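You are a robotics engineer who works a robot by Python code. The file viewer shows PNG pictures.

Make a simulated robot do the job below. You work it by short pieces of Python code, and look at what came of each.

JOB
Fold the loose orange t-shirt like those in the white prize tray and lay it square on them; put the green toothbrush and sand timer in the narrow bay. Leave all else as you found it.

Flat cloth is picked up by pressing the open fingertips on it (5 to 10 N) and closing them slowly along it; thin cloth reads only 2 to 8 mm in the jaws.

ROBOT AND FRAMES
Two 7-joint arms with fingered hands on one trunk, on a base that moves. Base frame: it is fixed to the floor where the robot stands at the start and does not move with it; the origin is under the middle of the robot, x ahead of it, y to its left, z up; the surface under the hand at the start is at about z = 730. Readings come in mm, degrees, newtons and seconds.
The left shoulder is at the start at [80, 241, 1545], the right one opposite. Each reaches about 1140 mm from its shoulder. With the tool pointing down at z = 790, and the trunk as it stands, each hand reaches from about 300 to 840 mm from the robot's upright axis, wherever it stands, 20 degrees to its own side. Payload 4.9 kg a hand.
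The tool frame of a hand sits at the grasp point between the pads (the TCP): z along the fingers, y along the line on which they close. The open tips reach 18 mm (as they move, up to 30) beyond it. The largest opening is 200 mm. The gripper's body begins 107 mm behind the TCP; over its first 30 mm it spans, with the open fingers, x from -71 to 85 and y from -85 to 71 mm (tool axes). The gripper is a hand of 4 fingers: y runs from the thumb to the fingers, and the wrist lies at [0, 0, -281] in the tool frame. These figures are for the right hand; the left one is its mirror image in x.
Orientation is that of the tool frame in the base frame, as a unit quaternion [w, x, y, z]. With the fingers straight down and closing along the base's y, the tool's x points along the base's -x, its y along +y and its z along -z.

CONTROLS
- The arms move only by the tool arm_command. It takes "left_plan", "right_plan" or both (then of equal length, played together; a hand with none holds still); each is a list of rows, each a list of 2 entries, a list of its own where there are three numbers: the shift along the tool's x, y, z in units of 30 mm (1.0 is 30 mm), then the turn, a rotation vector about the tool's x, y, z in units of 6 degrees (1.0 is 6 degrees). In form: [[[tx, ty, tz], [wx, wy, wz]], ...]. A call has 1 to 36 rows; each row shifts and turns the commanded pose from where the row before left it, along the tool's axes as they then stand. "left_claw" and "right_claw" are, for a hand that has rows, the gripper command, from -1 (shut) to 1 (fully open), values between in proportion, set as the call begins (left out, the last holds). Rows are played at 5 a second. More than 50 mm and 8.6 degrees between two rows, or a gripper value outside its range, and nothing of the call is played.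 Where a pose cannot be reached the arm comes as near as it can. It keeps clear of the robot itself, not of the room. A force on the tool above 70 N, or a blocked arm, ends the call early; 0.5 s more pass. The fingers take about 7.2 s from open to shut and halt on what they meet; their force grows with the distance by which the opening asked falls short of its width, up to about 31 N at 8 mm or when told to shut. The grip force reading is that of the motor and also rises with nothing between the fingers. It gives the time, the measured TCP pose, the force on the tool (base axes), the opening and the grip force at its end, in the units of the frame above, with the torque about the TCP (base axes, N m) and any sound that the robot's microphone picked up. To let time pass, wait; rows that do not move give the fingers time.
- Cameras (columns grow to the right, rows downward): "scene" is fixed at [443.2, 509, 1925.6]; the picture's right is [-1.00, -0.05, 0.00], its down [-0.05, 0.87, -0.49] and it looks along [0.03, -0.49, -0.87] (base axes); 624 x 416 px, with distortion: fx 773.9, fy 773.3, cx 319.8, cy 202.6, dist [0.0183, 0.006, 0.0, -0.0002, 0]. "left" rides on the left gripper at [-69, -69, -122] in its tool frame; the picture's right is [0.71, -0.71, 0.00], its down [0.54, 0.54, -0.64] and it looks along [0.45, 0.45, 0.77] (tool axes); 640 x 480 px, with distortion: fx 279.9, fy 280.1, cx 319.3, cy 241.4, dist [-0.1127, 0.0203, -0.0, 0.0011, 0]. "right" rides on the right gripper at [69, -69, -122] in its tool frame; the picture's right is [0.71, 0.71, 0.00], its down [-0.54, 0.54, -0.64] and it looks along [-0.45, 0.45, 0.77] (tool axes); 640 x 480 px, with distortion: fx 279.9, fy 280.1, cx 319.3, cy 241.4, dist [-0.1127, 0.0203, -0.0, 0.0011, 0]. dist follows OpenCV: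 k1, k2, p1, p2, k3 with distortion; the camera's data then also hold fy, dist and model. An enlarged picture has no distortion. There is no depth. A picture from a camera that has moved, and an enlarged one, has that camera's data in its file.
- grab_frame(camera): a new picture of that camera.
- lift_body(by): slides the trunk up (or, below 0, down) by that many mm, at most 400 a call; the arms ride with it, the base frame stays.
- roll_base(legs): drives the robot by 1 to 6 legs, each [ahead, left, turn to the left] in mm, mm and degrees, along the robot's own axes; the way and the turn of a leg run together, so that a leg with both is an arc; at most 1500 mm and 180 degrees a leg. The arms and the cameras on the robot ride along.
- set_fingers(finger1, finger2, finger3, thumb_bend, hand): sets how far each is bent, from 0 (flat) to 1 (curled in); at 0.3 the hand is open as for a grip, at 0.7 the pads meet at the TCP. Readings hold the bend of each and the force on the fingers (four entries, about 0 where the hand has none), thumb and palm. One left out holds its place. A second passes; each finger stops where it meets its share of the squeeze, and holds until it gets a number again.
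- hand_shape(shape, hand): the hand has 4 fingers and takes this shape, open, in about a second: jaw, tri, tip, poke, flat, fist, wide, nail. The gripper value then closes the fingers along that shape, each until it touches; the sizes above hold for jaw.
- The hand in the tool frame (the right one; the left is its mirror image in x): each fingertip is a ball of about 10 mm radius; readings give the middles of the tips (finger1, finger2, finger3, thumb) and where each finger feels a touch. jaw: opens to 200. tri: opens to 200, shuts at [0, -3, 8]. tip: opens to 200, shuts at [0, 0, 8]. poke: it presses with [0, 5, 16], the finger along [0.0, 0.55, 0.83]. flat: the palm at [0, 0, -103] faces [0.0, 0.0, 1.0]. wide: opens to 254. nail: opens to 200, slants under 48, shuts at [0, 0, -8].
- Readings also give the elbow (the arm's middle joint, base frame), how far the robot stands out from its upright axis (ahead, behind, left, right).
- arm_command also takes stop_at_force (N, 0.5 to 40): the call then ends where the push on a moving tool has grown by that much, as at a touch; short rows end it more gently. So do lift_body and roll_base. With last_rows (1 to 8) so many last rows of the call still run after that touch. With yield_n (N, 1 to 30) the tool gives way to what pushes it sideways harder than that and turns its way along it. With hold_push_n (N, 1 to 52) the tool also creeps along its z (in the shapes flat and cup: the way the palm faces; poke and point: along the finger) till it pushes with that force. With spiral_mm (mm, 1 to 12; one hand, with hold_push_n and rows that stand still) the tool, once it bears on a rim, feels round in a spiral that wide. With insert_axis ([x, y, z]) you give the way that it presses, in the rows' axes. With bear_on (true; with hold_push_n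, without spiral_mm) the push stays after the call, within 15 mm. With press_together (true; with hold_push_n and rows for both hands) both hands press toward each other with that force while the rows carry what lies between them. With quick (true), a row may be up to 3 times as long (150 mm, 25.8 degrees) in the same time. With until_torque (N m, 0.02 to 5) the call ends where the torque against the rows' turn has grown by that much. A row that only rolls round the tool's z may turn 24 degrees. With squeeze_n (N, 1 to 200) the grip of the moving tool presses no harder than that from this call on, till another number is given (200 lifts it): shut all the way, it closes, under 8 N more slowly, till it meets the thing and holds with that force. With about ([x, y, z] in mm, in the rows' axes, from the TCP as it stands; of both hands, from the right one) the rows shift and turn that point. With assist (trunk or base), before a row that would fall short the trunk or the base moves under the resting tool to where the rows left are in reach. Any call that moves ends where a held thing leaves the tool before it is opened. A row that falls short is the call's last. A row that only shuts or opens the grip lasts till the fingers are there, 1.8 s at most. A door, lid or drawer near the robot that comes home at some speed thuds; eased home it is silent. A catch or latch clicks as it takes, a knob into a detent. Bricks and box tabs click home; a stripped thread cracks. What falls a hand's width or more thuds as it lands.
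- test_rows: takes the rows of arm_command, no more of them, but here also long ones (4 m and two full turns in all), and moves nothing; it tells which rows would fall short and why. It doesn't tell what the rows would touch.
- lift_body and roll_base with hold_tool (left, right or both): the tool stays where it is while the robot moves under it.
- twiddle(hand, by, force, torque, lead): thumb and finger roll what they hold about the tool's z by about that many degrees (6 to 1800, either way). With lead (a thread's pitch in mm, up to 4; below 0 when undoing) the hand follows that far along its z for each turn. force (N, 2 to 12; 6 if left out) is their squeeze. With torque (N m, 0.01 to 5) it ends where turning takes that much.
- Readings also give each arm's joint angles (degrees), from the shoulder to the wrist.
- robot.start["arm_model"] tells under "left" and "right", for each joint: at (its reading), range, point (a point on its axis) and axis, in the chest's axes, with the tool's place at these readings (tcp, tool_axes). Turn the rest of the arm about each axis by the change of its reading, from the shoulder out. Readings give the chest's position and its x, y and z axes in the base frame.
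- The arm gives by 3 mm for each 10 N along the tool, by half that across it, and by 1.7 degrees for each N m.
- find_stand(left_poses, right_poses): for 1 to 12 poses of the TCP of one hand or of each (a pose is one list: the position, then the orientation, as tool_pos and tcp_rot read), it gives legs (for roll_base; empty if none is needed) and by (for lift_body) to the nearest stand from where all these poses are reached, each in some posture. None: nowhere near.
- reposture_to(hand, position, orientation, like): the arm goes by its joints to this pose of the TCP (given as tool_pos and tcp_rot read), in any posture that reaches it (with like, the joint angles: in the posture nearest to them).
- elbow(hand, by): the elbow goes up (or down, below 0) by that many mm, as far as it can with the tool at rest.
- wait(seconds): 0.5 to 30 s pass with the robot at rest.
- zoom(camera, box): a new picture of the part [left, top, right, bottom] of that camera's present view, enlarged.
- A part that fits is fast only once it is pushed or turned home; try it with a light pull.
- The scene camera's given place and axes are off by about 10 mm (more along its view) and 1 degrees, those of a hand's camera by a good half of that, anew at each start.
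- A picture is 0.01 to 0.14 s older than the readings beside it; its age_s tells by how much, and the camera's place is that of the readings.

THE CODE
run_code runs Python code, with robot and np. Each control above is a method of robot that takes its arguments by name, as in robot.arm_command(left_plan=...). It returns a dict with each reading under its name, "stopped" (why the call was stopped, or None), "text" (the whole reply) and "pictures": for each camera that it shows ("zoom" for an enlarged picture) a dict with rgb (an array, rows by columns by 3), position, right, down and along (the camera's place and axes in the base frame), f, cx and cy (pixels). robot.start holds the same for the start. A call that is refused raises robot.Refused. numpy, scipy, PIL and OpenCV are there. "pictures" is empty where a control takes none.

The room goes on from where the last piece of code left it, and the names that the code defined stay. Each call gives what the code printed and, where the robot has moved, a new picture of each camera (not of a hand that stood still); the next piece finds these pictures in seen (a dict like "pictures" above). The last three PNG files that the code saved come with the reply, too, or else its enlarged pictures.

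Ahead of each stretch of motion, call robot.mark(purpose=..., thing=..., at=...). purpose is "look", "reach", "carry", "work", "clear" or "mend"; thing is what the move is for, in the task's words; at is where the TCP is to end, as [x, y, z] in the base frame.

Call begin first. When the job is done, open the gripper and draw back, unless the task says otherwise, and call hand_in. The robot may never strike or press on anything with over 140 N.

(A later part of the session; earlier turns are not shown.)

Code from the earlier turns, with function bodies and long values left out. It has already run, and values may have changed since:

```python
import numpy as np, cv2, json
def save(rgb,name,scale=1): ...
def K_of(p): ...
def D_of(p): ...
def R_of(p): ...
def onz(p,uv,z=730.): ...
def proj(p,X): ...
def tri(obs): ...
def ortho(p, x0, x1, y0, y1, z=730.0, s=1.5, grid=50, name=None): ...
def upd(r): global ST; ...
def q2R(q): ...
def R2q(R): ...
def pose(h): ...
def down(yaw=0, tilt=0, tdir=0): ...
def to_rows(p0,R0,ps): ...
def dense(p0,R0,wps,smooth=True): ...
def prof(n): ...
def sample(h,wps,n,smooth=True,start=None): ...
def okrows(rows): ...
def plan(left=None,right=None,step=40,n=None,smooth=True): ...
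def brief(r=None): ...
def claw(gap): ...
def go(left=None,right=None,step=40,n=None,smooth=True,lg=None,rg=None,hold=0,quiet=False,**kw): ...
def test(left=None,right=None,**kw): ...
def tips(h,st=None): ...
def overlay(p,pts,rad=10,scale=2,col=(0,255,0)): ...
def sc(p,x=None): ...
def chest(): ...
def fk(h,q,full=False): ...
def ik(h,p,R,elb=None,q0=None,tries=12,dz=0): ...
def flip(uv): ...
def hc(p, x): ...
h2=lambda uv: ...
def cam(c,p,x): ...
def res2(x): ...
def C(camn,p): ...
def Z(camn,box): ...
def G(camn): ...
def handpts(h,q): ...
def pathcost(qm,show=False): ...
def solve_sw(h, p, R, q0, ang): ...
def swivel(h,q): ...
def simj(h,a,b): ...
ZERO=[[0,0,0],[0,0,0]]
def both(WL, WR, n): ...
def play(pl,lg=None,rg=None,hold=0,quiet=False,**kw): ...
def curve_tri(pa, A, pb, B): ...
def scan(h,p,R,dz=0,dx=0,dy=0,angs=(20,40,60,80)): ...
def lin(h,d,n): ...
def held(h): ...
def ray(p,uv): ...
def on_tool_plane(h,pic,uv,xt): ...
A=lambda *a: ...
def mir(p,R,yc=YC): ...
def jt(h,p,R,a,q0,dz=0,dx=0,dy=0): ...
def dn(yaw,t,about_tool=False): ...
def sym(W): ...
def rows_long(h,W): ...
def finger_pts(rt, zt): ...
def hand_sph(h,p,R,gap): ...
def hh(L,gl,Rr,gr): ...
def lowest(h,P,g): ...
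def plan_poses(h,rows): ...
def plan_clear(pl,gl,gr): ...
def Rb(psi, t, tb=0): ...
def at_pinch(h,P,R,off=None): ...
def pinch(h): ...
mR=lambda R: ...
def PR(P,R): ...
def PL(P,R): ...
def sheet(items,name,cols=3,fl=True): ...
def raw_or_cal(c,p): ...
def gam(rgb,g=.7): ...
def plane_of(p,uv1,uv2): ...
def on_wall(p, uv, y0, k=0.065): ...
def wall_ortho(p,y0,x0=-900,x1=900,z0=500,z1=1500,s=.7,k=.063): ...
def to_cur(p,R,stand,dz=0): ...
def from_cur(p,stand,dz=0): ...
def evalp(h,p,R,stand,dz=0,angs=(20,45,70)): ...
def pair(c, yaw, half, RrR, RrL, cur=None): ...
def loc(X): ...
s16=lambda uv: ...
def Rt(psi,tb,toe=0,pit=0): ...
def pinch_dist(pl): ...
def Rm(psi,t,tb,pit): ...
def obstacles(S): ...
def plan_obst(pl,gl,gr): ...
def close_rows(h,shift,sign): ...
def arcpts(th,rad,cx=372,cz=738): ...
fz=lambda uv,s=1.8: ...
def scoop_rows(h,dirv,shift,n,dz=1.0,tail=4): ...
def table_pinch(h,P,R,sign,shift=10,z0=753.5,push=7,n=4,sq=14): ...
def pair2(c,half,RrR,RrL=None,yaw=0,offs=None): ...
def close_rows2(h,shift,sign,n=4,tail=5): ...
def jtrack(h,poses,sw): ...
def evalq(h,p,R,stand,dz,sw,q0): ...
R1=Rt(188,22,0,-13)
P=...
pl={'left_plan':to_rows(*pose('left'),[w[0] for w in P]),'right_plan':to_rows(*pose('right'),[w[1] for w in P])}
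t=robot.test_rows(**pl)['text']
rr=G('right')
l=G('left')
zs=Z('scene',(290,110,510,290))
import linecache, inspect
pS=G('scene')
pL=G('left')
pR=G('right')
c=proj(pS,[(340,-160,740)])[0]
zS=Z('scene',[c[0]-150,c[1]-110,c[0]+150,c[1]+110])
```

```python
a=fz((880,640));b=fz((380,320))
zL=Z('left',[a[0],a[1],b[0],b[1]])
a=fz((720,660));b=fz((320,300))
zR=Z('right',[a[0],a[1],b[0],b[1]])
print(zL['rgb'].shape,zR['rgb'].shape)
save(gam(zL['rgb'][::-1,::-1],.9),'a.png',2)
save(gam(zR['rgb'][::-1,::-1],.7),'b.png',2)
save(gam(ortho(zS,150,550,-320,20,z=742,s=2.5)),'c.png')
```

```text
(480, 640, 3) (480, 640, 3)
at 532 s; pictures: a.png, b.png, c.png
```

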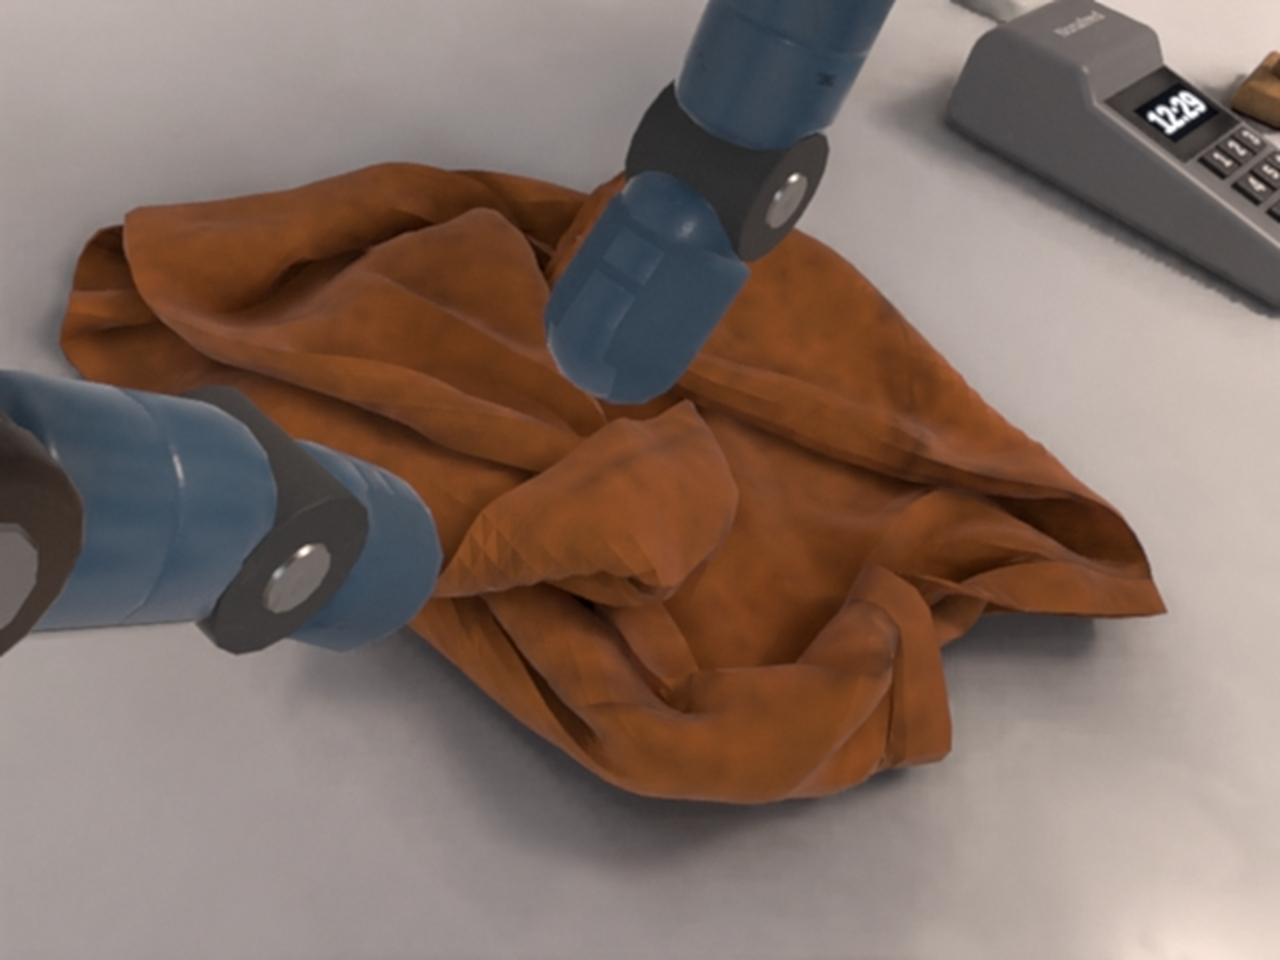

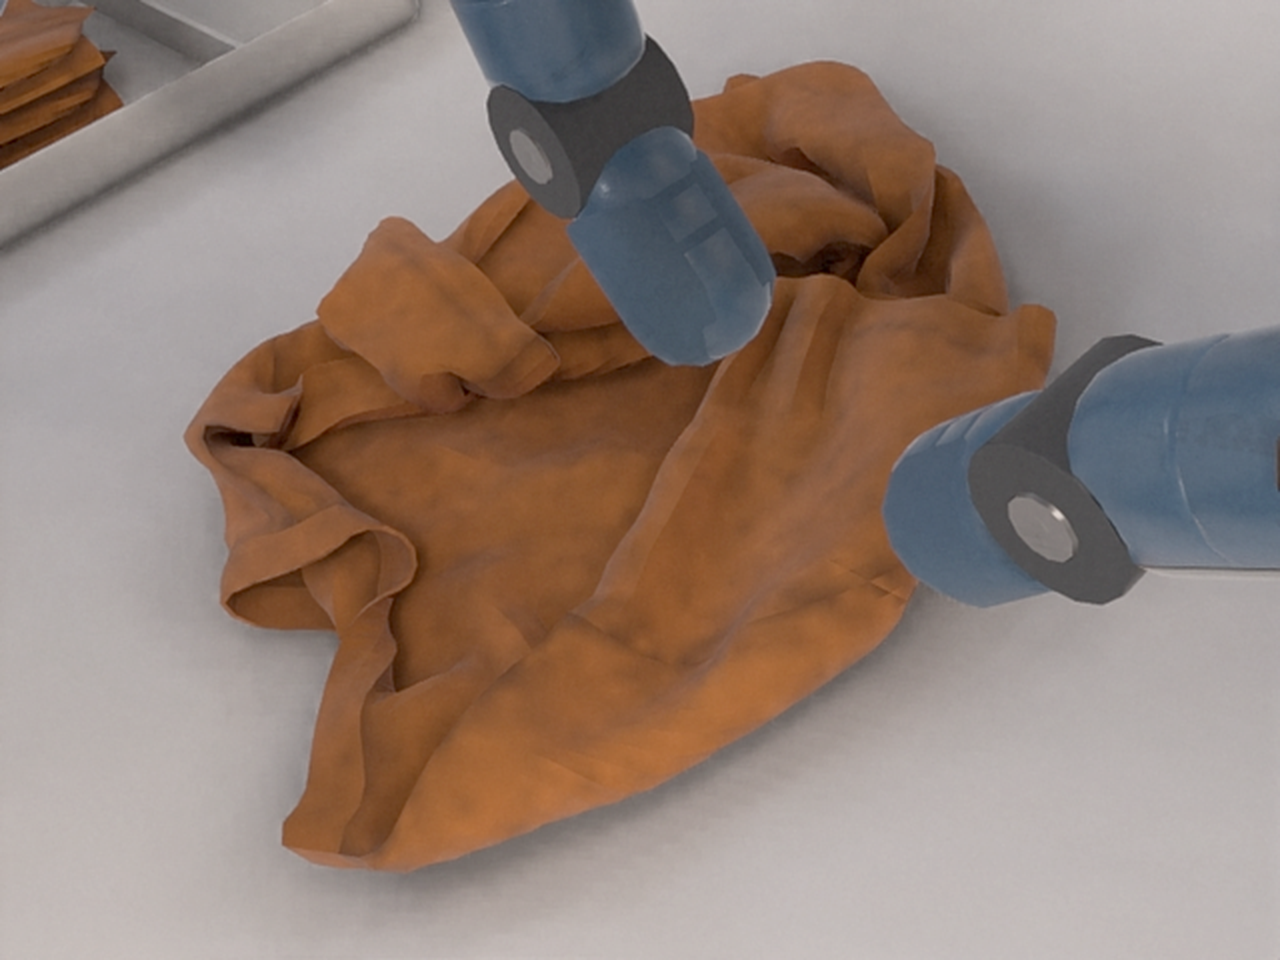

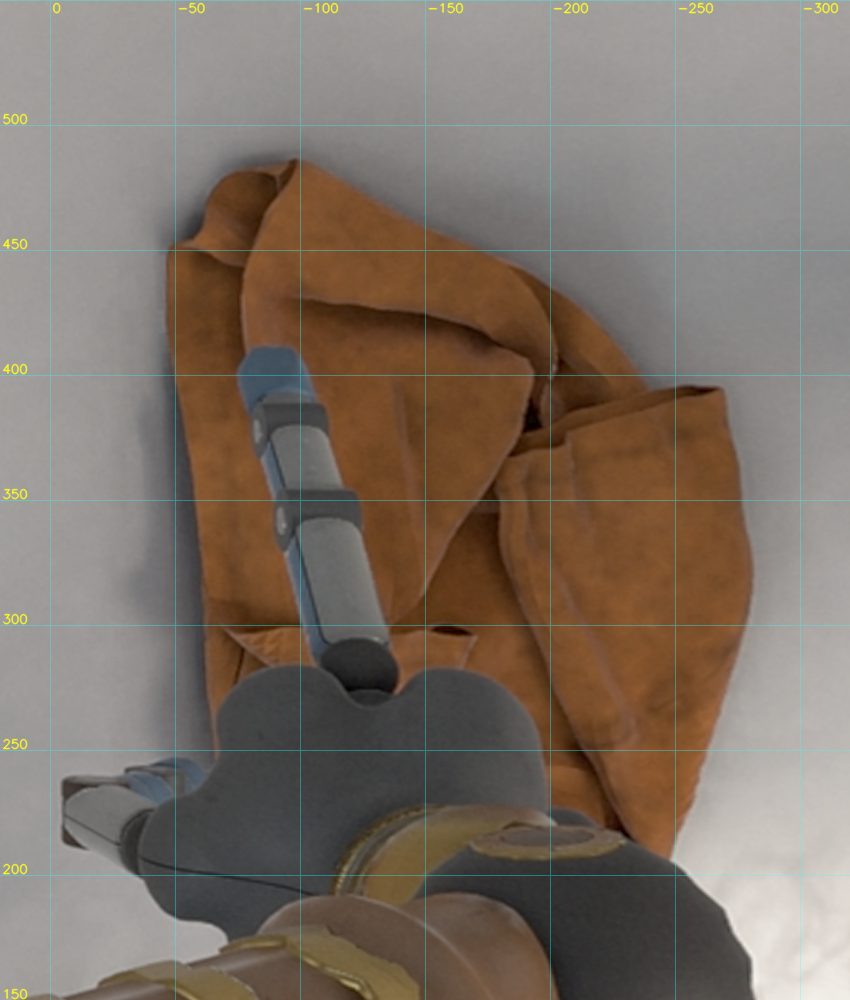

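```python
ks=sorted([k for k in linecache.cache if k.startswith('code') and k[4:].isdigit()],key=lambda k:int(k[4:]))
import re
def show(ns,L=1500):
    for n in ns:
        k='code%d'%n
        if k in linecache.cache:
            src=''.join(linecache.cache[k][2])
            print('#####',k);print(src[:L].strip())
mv=[int(k[4:]) for k in ks if re.search(r'\b(go|play|table_pinch)\(|arm_command|roll_base|lift_body',''.join(linecache.cache[k][2]))]
print(mv)
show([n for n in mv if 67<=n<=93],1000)
```

```text
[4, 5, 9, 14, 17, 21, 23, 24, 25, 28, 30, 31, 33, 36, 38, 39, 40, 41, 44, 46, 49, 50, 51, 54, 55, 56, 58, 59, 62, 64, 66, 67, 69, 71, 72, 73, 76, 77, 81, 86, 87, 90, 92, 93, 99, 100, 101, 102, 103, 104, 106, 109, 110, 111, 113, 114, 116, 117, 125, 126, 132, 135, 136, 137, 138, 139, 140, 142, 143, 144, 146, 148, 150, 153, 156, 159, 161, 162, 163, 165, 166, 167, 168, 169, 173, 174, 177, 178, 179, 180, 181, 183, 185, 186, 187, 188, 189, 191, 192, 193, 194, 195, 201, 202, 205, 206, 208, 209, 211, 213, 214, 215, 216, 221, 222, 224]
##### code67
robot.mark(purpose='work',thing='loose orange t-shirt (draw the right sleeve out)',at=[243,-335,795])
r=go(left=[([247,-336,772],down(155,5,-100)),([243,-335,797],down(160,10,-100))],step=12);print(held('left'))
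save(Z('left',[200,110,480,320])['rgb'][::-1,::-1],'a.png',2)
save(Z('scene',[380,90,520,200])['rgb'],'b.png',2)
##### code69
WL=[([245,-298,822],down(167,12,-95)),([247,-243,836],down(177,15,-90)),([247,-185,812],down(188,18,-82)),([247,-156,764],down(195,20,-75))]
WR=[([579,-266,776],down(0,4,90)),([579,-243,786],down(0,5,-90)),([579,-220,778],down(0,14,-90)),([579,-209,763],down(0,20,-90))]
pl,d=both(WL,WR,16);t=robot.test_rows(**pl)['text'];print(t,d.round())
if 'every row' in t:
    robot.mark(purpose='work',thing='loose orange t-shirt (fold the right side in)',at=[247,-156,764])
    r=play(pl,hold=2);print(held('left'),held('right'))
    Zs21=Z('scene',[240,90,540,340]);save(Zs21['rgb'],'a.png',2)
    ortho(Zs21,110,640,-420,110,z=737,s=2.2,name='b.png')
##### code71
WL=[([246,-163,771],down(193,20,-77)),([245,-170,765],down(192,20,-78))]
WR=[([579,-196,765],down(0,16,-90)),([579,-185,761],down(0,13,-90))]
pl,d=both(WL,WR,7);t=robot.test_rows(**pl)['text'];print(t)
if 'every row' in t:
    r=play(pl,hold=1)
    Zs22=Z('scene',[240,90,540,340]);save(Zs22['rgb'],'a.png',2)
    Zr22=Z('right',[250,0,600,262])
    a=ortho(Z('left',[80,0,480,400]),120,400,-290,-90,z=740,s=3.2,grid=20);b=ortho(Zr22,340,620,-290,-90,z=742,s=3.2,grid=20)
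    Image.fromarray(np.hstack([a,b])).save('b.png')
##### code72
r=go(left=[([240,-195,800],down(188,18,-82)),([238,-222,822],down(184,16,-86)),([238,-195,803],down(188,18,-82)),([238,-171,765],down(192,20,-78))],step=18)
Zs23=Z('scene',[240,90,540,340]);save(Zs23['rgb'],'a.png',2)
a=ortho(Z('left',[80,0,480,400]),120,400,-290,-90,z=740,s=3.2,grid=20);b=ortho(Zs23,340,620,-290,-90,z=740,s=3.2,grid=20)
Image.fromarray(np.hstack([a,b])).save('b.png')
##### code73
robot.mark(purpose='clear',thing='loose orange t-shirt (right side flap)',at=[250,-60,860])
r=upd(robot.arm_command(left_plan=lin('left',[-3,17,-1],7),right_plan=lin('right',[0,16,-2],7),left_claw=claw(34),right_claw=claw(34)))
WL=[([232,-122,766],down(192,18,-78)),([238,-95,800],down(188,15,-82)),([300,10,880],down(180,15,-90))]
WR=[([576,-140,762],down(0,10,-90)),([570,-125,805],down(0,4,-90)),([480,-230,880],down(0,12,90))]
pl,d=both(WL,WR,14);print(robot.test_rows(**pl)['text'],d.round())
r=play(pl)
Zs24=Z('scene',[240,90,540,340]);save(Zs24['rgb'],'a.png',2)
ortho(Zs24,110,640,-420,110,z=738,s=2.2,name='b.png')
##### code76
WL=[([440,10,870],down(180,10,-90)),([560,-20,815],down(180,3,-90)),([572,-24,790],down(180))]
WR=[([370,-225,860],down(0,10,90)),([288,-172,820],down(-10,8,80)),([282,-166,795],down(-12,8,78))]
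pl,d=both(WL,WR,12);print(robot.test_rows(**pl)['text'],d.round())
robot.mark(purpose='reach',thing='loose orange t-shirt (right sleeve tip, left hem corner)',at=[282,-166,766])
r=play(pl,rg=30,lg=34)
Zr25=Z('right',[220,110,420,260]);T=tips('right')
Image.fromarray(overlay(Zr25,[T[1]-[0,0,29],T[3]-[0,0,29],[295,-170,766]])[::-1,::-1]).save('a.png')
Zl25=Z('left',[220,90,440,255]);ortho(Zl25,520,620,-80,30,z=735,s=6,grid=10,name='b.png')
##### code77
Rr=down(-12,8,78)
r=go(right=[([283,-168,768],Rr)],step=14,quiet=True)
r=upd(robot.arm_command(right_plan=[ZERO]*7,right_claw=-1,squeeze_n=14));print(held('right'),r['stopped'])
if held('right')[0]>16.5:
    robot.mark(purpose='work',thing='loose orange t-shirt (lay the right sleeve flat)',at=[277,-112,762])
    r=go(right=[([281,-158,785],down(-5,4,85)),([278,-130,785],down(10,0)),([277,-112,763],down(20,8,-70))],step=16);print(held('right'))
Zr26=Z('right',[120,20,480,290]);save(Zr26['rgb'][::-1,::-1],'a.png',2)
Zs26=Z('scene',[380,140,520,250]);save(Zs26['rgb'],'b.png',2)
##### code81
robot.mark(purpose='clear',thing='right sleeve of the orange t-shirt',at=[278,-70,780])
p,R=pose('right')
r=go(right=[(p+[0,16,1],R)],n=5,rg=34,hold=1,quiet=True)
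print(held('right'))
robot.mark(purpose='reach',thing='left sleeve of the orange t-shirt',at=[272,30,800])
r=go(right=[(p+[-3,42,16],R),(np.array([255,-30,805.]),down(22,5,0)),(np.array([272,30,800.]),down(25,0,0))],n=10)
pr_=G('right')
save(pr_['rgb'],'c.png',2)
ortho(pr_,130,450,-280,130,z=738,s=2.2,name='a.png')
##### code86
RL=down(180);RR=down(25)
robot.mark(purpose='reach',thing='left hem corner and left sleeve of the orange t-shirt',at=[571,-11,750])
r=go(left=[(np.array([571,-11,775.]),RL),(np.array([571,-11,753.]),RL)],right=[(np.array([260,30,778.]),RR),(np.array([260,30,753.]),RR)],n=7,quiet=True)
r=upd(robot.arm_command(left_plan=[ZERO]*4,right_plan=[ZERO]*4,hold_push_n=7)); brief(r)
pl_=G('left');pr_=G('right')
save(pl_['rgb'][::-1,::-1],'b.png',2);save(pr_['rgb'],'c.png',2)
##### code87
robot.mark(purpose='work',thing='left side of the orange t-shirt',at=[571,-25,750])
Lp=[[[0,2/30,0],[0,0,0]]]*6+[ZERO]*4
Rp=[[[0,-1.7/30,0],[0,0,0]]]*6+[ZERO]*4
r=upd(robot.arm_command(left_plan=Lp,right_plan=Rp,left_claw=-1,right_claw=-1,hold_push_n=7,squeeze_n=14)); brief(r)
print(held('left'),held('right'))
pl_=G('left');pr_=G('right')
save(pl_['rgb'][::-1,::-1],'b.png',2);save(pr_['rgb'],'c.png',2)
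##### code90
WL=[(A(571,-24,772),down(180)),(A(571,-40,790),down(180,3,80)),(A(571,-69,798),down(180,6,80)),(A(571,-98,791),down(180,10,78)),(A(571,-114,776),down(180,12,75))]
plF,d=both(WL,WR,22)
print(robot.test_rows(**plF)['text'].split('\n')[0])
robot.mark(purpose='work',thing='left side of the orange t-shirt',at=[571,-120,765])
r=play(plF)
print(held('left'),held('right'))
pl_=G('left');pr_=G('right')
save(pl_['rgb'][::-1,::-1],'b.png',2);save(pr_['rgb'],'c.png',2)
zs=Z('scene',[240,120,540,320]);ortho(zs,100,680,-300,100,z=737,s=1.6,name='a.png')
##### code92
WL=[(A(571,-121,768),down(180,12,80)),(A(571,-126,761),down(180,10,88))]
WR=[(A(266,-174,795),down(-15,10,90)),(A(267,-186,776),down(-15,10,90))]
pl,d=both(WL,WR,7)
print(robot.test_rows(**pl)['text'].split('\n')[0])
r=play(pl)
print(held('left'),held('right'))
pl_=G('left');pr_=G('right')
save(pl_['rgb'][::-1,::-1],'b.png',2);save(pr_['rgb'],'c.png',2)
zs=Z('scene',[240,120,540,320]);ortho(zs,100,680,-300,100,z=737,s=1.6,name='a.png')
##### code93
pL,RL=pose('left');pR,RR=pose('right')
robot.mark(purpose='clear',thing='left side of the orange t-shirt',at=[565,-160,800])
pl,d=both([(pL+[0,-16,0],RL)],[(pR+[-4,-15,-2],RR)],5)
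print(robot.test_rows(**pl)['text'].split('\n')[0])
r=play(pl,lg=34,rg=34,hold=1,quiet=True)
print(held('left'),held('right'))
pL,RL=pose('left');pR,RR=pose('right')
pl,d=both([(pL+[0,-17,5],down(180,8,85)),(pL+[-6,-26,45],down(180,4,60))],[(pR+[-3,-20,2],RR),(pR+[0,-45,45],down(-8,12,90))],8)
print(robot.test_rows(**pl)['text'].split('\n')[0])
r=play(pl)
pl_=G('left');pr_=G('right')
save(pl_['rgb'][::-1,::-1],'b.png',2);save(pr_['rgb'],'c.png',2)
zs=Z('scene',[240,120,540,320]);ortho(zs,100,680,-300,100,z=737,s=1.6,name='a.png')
at 532 s; pictures: none, as the robot has not moved
```

```python
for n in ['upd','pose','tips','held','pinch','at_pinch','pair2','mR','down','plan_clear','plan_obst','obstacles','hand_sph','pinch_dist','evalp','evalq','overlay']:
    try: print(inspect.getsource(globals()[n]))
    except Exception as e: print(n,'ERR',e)
c=proj(pS,[(220,265,777)])[0];print(c)
zT=Z('scene',[c[0]-110,c[1]-90,c[0]+90,c[1]+80])
save(gam(zT['rgb']),'a.png',1.6)
save(pS['rgb'],'b.png',2)
```

```text
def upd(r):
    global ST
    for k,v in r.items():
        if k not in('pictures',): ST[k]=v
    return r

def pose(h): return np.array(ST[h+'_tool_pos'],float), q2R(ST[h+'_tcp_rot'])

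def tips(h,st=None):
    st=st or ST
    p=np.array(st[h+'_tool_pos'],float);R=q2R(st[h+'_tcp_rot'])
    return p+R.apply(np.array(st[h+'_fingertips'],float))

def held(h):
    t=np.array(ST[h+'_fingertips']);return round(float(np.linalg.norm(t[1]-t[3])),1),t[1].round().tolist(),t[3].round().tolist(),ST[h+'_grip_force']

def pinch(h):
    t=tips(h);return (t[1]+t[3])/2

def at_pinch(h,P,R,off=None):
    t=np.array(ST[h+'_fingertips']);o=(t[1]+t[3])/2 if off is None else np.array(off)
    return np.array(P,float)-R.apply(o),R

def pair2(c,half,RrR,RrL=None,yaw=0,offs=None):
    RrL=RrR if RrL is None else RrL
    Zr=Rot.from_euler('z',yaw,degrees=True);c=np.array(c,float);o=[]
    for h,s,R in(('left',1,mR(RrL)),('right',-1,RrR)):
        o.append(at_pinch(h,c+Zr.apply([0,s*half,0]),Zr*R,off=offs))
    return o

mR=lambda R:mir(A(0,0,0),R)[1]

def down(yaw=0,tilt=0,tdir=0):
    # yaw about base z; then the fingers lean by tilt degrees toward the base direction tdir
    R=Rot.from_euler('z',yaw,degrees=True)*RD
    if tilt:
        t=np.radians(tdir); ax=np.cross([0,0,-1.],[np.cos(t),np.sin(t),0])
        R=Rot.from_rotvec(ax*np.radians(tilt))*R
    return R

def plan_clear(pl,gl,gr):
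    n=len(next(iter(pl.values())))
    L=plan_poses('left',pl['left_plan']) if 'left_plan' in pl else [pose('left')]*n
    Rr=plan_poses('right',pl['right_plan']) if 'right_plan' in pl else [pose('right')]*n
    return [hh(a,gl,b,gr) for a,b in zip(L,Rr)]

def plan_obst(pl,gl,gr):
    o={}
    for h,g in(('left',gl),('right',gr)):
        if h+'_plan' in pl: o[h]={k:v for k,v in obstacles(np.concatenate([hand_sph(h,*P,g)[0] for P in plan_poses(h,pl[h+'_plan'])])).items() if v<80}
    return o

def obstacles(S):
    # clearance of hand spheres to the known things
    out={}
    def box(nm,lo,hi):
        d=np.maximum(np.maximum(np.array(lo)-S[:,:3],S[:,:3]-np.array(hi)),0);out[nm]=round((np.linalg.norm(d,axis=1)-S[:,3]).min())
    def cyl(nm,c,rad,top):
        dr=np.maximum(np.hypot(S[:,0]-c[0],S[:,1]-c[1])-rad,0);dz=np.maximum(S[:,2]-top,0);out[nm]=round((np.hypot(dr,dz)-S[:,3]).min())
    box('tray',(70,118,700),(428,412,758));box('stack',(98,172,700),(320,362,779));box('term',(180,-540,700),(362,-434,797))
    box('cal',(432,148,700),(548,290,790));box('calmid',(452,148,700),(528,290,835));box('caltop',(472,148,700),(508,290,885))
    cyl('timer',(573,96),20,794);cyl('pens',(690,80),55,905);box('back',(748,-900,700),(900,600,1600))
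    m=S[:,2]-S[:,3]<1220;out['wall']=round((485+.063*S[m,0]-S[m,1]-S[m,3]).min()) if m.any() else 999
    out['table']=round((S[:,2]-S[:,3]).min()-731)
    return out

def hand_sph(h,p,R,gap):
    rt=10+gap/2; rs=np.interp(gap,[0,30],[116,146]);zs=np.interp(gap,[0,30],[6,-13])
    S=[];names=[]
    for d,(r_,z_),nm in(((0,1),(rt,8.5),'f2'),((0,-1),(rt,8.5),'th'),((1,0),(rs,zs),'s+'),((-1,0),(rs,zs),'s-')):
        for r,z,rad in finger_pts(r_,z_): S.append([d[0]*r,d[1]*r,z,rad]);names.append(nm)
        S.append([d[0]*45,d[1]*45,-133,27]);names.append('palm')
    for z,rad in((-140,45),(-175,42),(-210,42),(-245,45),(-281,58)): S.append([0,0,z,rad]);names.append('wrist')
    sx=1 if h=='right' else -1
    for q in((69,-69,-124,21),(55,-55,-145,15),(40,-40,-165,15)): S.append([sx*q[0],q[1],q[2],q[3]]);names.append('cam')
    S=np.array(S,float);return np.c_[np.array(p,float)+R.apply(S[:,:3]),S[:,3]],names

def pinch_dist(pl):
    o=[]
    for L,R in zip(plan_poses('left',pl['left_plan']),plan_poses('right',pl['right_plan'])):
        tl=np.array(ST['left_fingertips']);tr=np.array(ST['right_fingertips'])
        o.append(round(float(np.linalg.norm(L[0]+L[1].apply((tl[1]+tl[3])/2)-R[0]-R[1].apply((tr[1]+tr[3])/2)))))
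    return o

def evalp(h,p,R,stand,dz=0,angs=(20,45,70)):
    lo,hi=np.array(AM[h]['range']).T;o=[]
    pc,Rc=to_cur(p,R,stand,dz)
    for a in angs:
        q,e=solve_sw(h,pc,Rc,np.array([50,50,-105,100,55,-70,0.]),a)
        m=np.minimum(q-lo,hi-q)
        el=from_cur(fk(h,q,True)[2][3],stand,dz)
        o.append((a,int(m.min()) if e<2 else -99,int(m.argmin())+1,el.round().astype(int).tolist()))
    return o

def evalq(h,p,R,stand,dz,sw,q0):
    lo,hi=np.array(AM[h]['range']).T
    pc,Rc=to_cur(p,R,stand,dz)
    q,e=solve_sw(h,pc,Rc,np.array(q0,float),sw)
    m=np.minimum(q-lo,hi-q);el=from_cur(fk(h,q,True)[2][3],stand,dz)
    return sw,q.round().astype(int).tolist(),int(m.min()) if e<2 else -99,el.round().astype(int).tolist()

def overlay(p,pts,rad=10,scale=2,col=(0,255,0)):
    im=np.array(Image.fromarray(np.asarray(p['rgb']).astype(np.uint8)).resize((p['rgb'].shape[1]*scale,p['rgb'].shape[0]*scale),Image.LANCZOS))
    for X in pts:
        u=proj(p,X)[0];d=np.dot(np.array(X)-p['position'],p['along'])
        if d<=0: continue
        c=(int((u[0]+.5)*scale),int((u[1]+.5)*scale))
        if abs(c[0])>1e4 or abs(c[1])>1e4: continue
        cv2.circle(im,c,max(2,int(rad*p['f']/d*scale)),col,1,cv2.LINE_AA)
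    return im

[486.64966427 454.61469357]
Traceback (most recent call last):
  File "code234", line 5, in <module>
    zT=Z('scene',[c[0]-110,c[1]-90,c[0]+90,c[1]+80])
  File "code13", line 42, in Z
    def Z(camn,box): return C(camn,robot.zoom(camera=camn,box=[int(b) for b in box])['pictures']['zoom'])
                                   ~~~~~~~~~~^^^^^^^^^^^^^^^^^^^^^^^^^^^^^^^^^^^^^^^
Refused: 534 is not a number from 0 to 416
at 532 s; pictures: none, as the robot has not moved
```

```python
pairs={'seamcorner':((690,402),(555,350)),'tabB':((737,495),(465,402)),'tabC':((668,590),(320,312)),'rsh':((1165,611),(285,835)),'lsh':((690,680),(300,385)),'collarTop':((880,570),(385,520)),'collarLow':((948,755),(222,605))}
for k,(a,b) in pairs.items():
    X,e=tri([(zL,flip(a)),(zR,flip(b))]);print(k,X.round(),np.round(e,1))
# scene pixels
for k,s,a in[('Cfold',(275,466),(128,213)),('Cl',(340,560),(65,345)),('ridge',(440,313),(485,210))]:
    X,e=tri([(zS,(s[0]/1.8,s[1]/1.8)),(zL,flip(a))]);print(k,X.round(),np.round(e,1))
X,e=tri([(zS,(652/1.8,360/1.8)),(zL,flip((690,402))),(zR,flip((555,350)))]);print(X.round(),e)
c=proj(zL,[(270,-110,760)])
cl=proj(pL,[(262,-115,760)])[0];cr=proj(pR,[(250,-115,760)])[0];cs=proj(pS,[(440,-110,750)])[0]
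z1=Z('left',[cl[0]-80,cl[1]-60,cl[0]+80,cl[1]+60]);z2=Z('right',[cr[0]-70,cr[1]-52,cr[0]+70,cr[1]+52]);z3=Z('scene',[cs[0]-60,cs[1]-45,cs[0]+60,cs[1]+35])
save(gam(z1['rgb'][::-1,::-1],.8),'a.png',2);save(gam(z2['rgb'][::-1,::-1],.7),'b.png',2);save(gam(z3['rgb'],.6),'c.png',2)
```

```text
seamcorner [ 299. -157.  768.] [0.9 0.9]
tabB [ 273. -146.  762.] [1.3 1.3]
tabC [262. -95. 777.] [1.5 1.5]
rsh [ 176. -217.  751.] [0.8 0.8]
lsh [248. -93. 758.] [1.1 1.1]
collarTop [ 236. -160.  757.] [1.9 1.9]
collarLow [ 195. -136.  744.] [0.4 0.4]
Cfold [485. -99. 741.] [0.7 0.7]
Cl [450. -53. 733.] [1.3 1.3]
ridge [ 404. -184.  757.] [0.8 0.8]
[ 299. -156.  768.] [1.9407085723028827, 0.6095668296790545, 1.9047543810725853]
at 532 s; pictures: a.png, b.png, c.png
```

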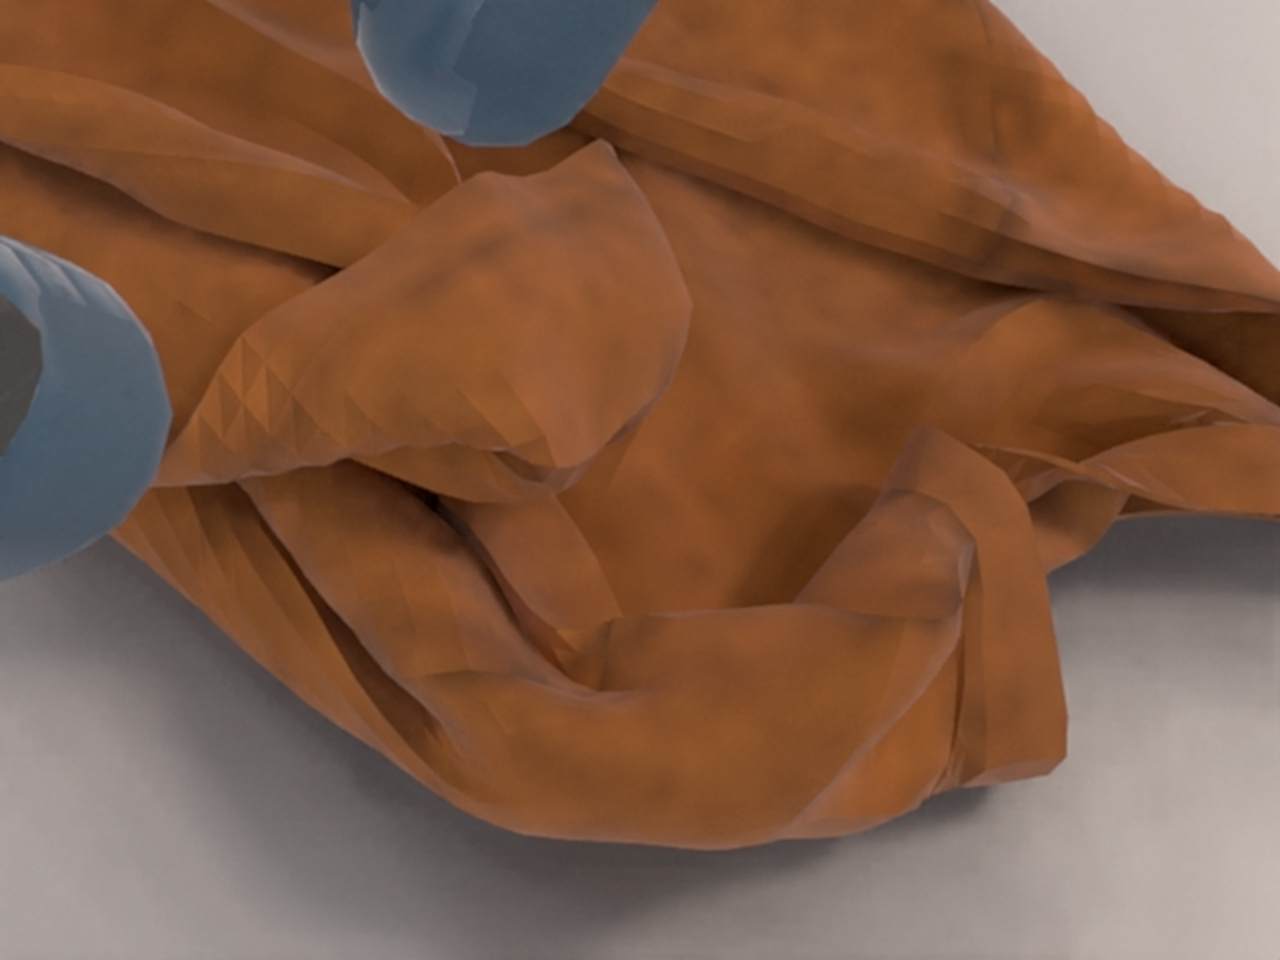

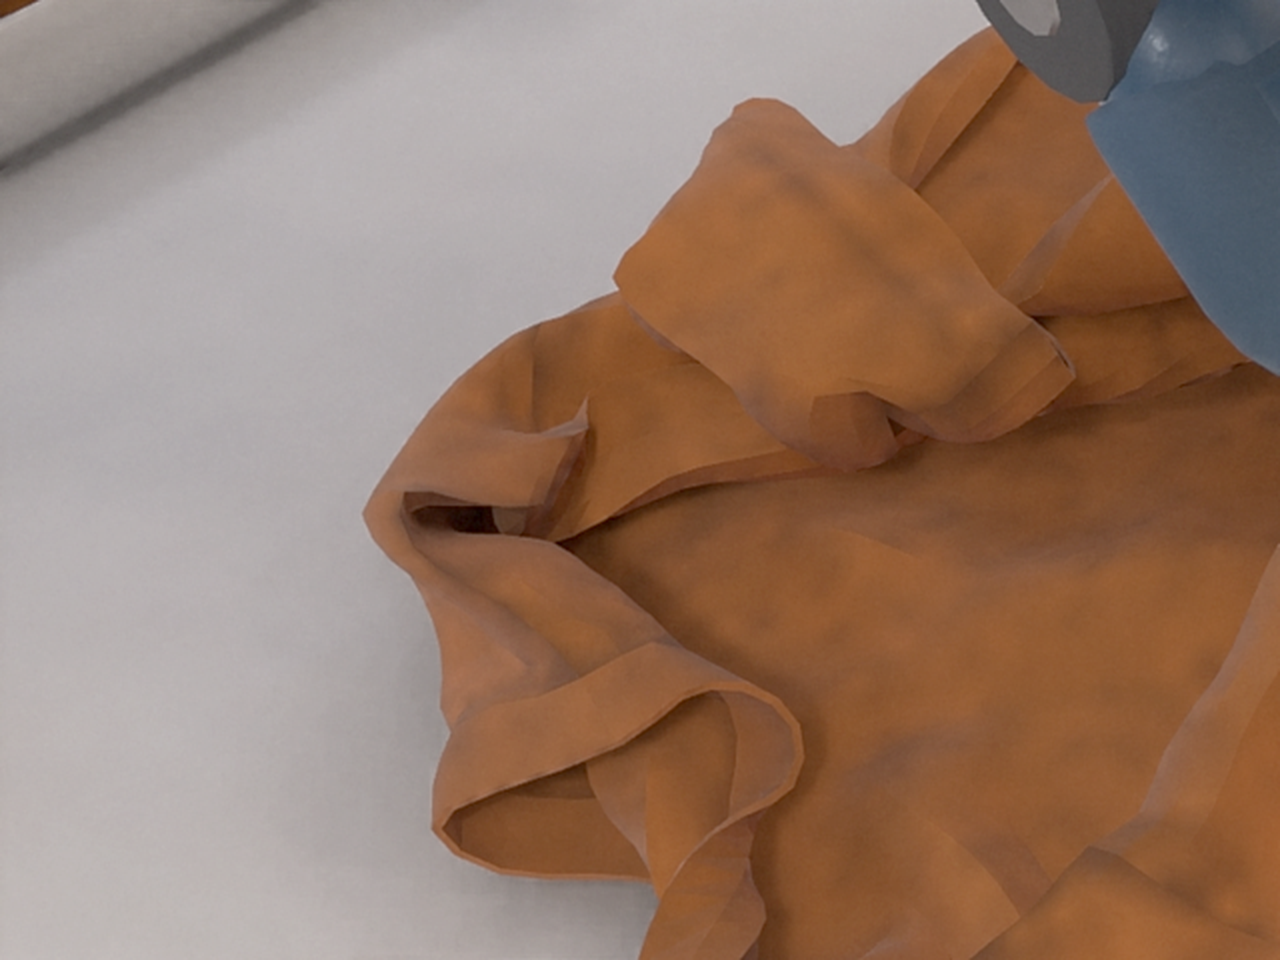

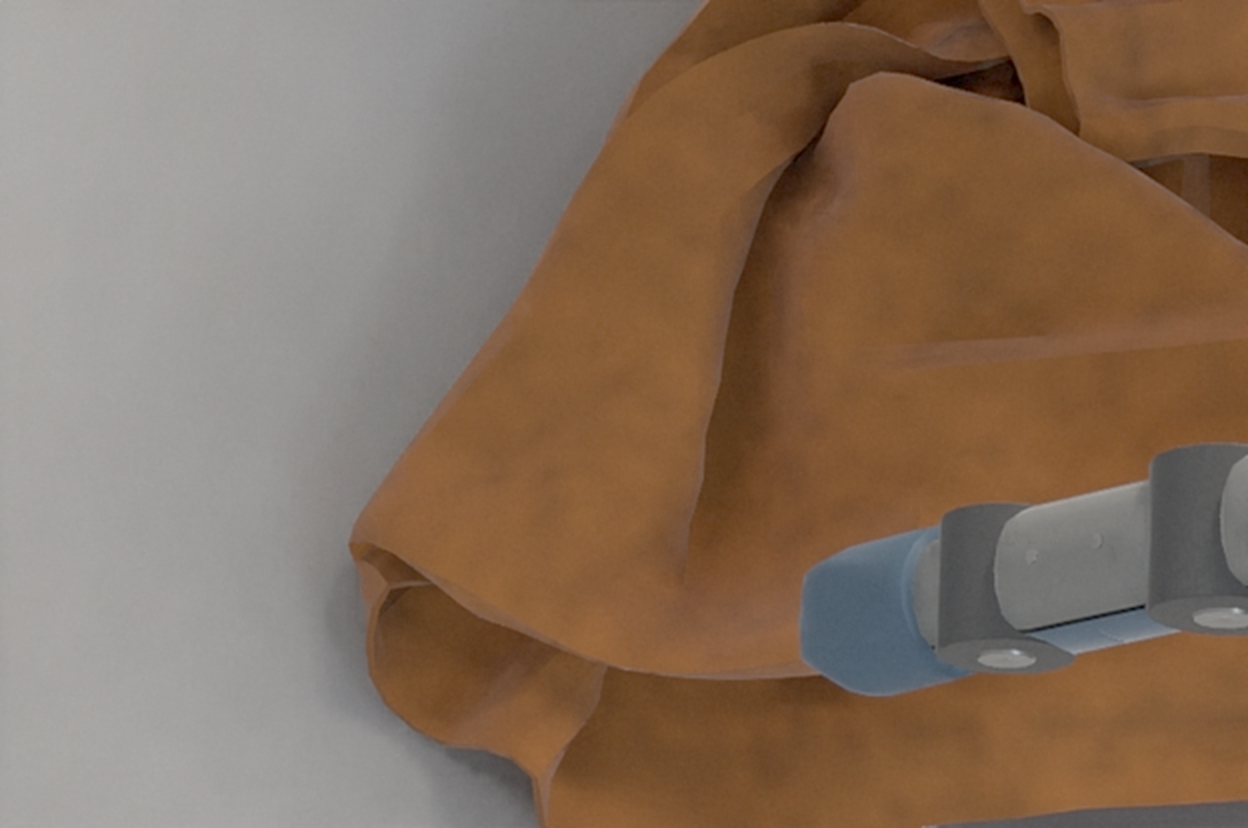

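```python
oc=(0,0,8)
g=40;of2=(0,10+g/2,8.5)
RLt=mR(Rb(180,0,-33))
WL=[at_pinch('left',(280,-110,850),mR(Rb(180,0,-12)),off=of2),at_pinch('left',(291,-180,795),mR(Rb(180,0,-29)),off=of2),at_pinch('left',(292,-178,757),RLt,off=of2)]
WR=[at_pinch('right',(400,-335,880),Rb(190,0,14),off=oc),at_pinch('right',(520,-330,860),Rb(200,0,14),off=oc),at_pinch('right',(545,-315,850),Rb(205,0,14),off=oc)]
pl,d=both(WL,WR,13)
print(len(pl['left_plan']),plan_clear(pl,g,28),plan_obst(pl,g,28))
print(robot.test_rows(**pl)['text'])
p,R=WL[-1];print(p.round(),(p+R.apply([0,-30,8.5])).round(),(p+R.apply([0,0,-281])).round())
```

```text
13 [(176, 'f2', 'f2'), (167, 'f2', 'f2'), (158, 'f2', 'f2'), (150, 'f2', 'f2'), (145, 'f2', 'f2'), (136, 'palm', 'f2'), (131, 'palm', 'f2'), (126, 's+', 'f2'), (111, 's+', 'f2'), (109, 's+', 'f2'), (118, 's+', 'f2'), (126, 'wrist', 's+'), (123, 'wrist', 's+')] {'left': {'table': 16}, 'right': {'back': 62}}
every row is in reach
left fingertips at the last pose, as now bent (base frame): [[146.0, -165.0, 791.0], [291.0, -174.0, 760.0], [438.0, -166.0, 792.0], [292.0, -133.0, 786.0]]
right fingertips at the last pose, as now bent (base frame): [[413.0, -379.0, 855.0], [535.0, -294.0, 855.0], [676.0, -259.0, 885.0], [555.0, -335.0, 845.0]]
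[ 292. -157.  780.] [ 292. -128.  790.] [ 292. -311. 1016.]
at 532 s; pictures: scene
```

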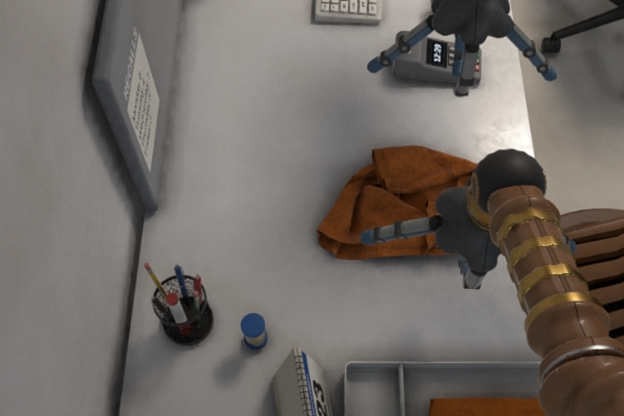

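```python
robot.mark(purpose='mend',thing='left hem corner of the orange t-shirt',at=WL[-1][0].round().tolist())
play(pl,lg=g)
print(tips('left').round(1))
zl=Z('left',(170,90,470,315));save(gam(np.rot90(zl['rgb'],2),0.9),'zl.png',1.6)
rr=G('right');save(gam(np.rot90(rr['rgb'],2),0.7),'r.png',1.6)
zs=Z('scene',(300,110,510,290));save(gam(zs['rgb'],0.65),'zs.png',1.5)
```

```text
left p [ 291.1 -158.   780.1] z [ 0.    0.55 -0.84] y [-0.01 -0.84 -0.55] F [1.5, -0.2, 0.0] gap 40.6 grip 0.1 J [-3.9, 67.5, -121.3, 79.0, 72.5, -90.0, 4.0] elb [275.0, 30.0, 1255.0]
right p [ 544.9 -316.5  857.9] z [-0.01  0.24 -0.97] y [-0.43  0.88  0.22] F [0.9, -4.1, -0.2] gap 29.4 grip 0.1 J [36.1, 74.7, -111.7, 74.4, 92.0, -56.5, -77.8] elb [242.0, -610.0, 1312.0]
t 534.5 stopped None chest [-198.5, -150.5, 1445.4]
  > left joints allow a turn about the tool's z of: [170.0, -190.0]
  > right joints allow a turn about the tool's z of: [250.0, -90.0]
[[ 145.5 -163.8  791. ]
 [ 290.4 -179.2  756.6]
 [ 437.1 -167.1  791.4]
 [ 291.3 -128.8  789.8]]
at 536 s; pictures: scene, right, left, zl.png, r.png, zs.png
```

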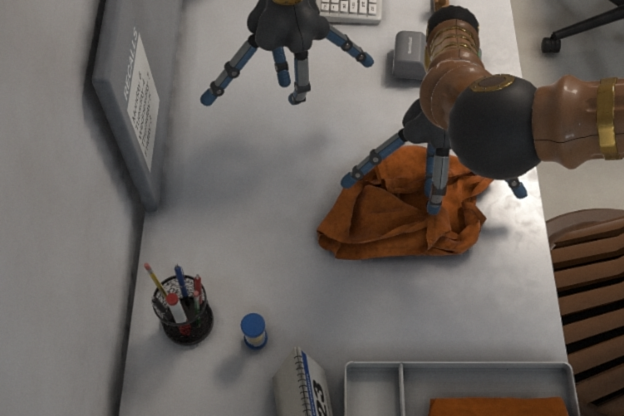

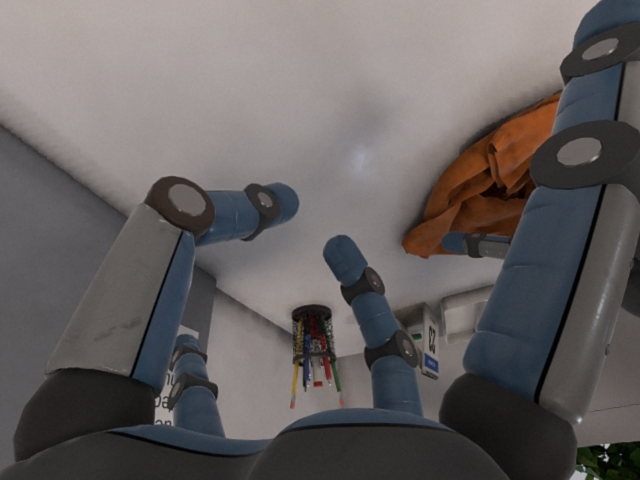

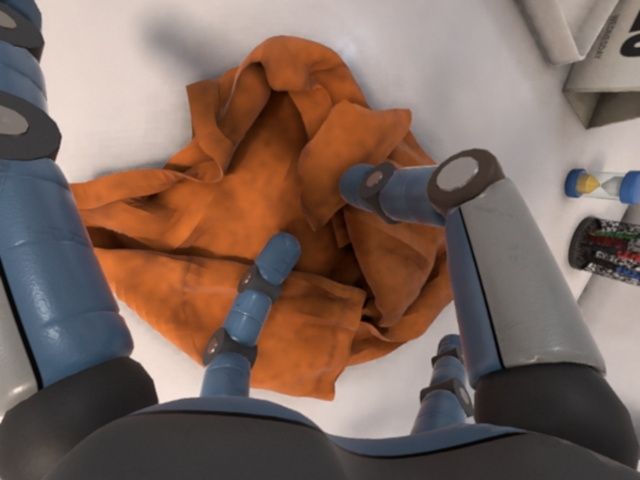

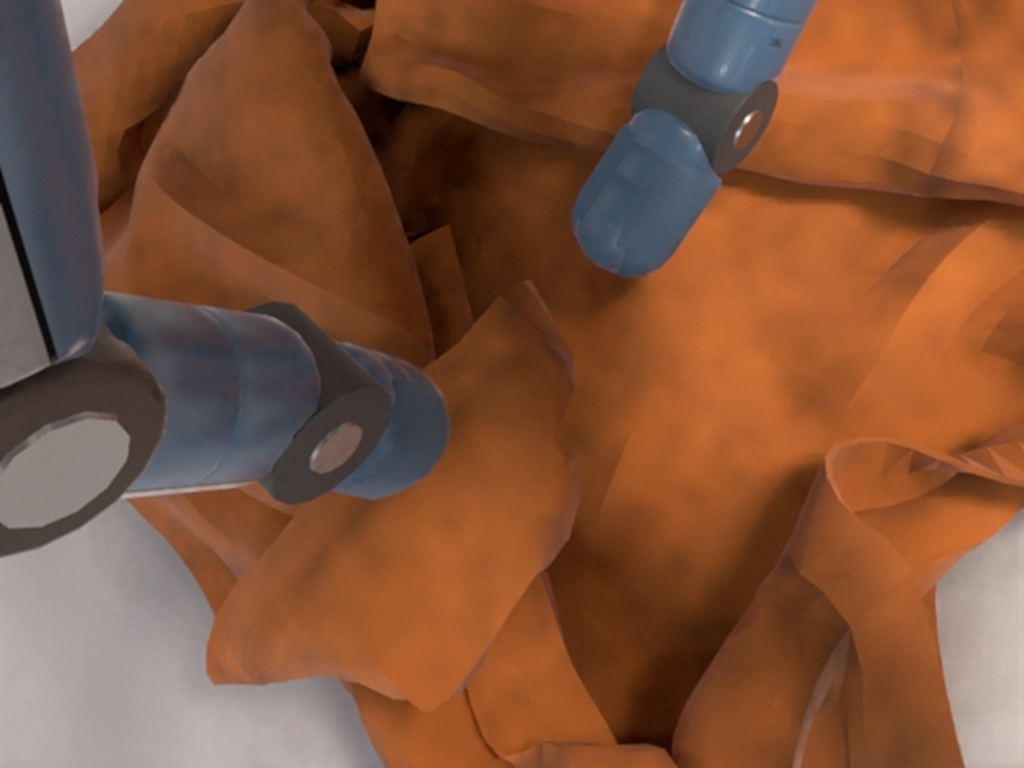

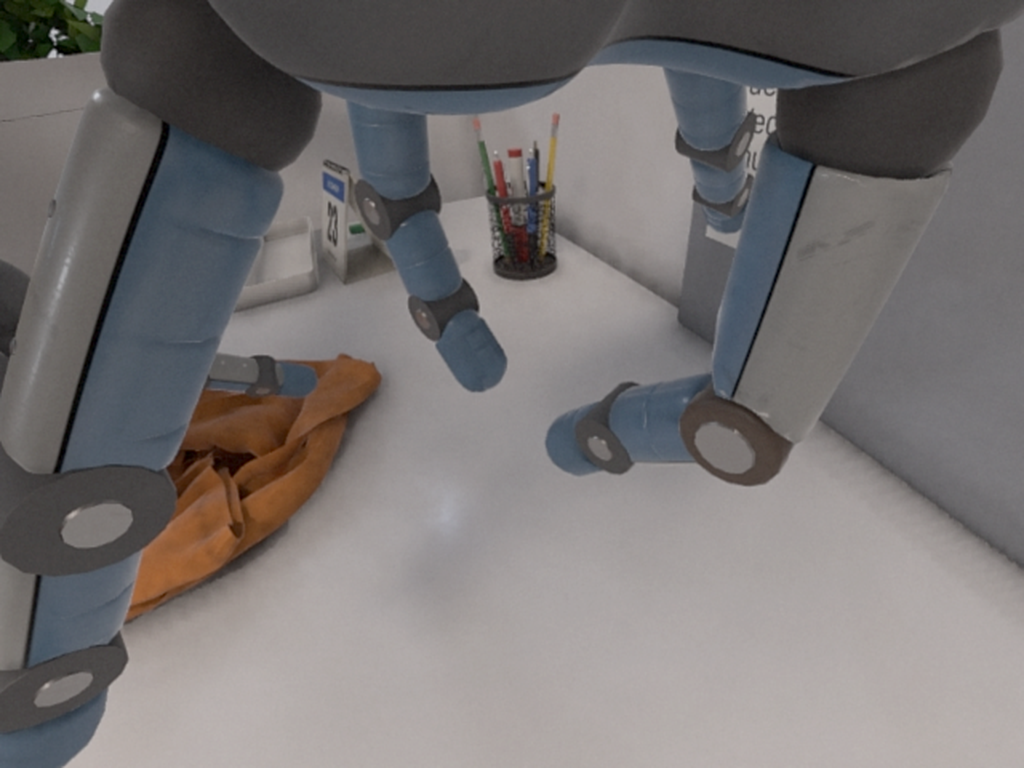

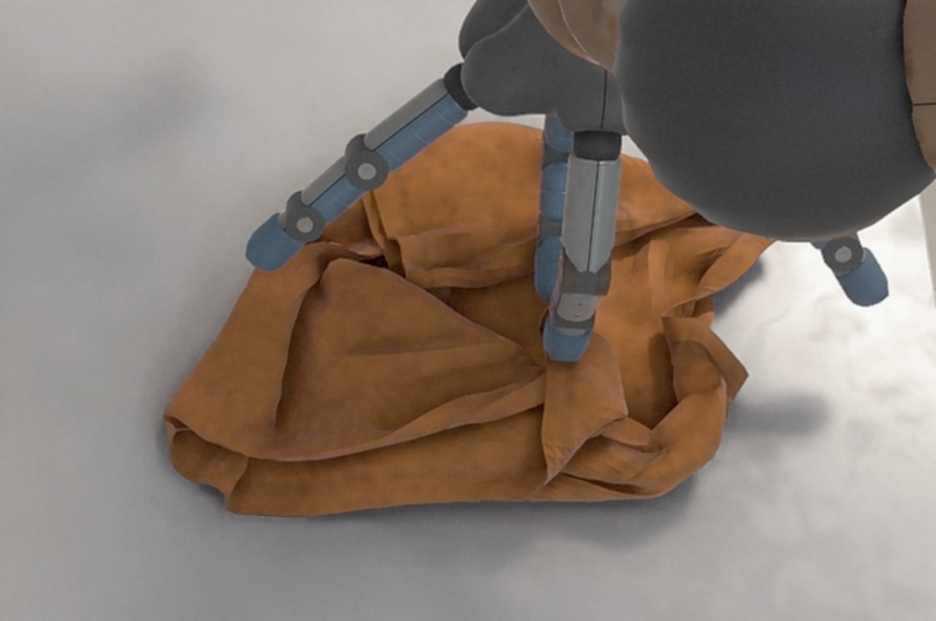

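```python
p,R=pose('left')
ps=[(p+A(-1,6,-3),R),(p+A(-2,15,-5),R),(p+A(-2,24,-5),R),(p+A(-2,29,-4),R)]
r=upd(robot.arm_command(left_plan=to_rows(p,R,ps)))
zl=Z('left',(170,90,470,315));save(gam(np.rot90(zl['rgb'],2),0.9),'zl0.png',1.4)
p,R=pose('left')
ps=[(p+A(0,0.4*(i+1),0.7*(i+1)),R) for i in range(6)]
r=upd(robot.arm_command(left_plan=to_rows(p,R,ps)+[ZERO]*4,left_claw=-1,squeeze_n=14));brief(r)
print(held('left'),pinch('left').round(1))
zl=Z('left',(170,90,470,315));save(gam(np.rot90(zl['rgb'],2),0.9),'zl.png',1.4)
zs=Z('scene',(340,150,490,280));save(gam(zs['rgb'],0.65),'zs.png',1.5)
```

```text
left p [ 289.7 -127.6  780.2] z [ 0.01  0.54 -0.84] y [-0.01 -0.84 -0.54] F [1.0, -1.0, -0.8] gap 0.0 grip 14.0 J [0.3, 67.9, -123.0, 83.2, 70.7, -89.8, 4.8] elb [280.0, 61.0, 1257.0]
right p [ 544.7 -316.5  857.9] z [-0.    0.24 -0.97] y [-0.43  0.88  0.22] F [0.4, -3.3, -0.8] gap 29.4 grip 0.1 J [36.2, 74.7, -111.8, 74.6, 91.9, -56.3, -77.5] elb [242.0, -610.0, 1313.0]
t 543.3 stopped None chest [-198.7, -150.3, 1445.3]
  > left joints allow a turn about the tool's z of: [170.0, -190.0]
(18.0, [0.0, 10.0, 13.0], [0.0, -8.0, 11.0], 14.0) [ 289.9 -121.4  769.5]
at 543 s; pictures: scene, left, zl0.png, zl.png, zs.png
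```

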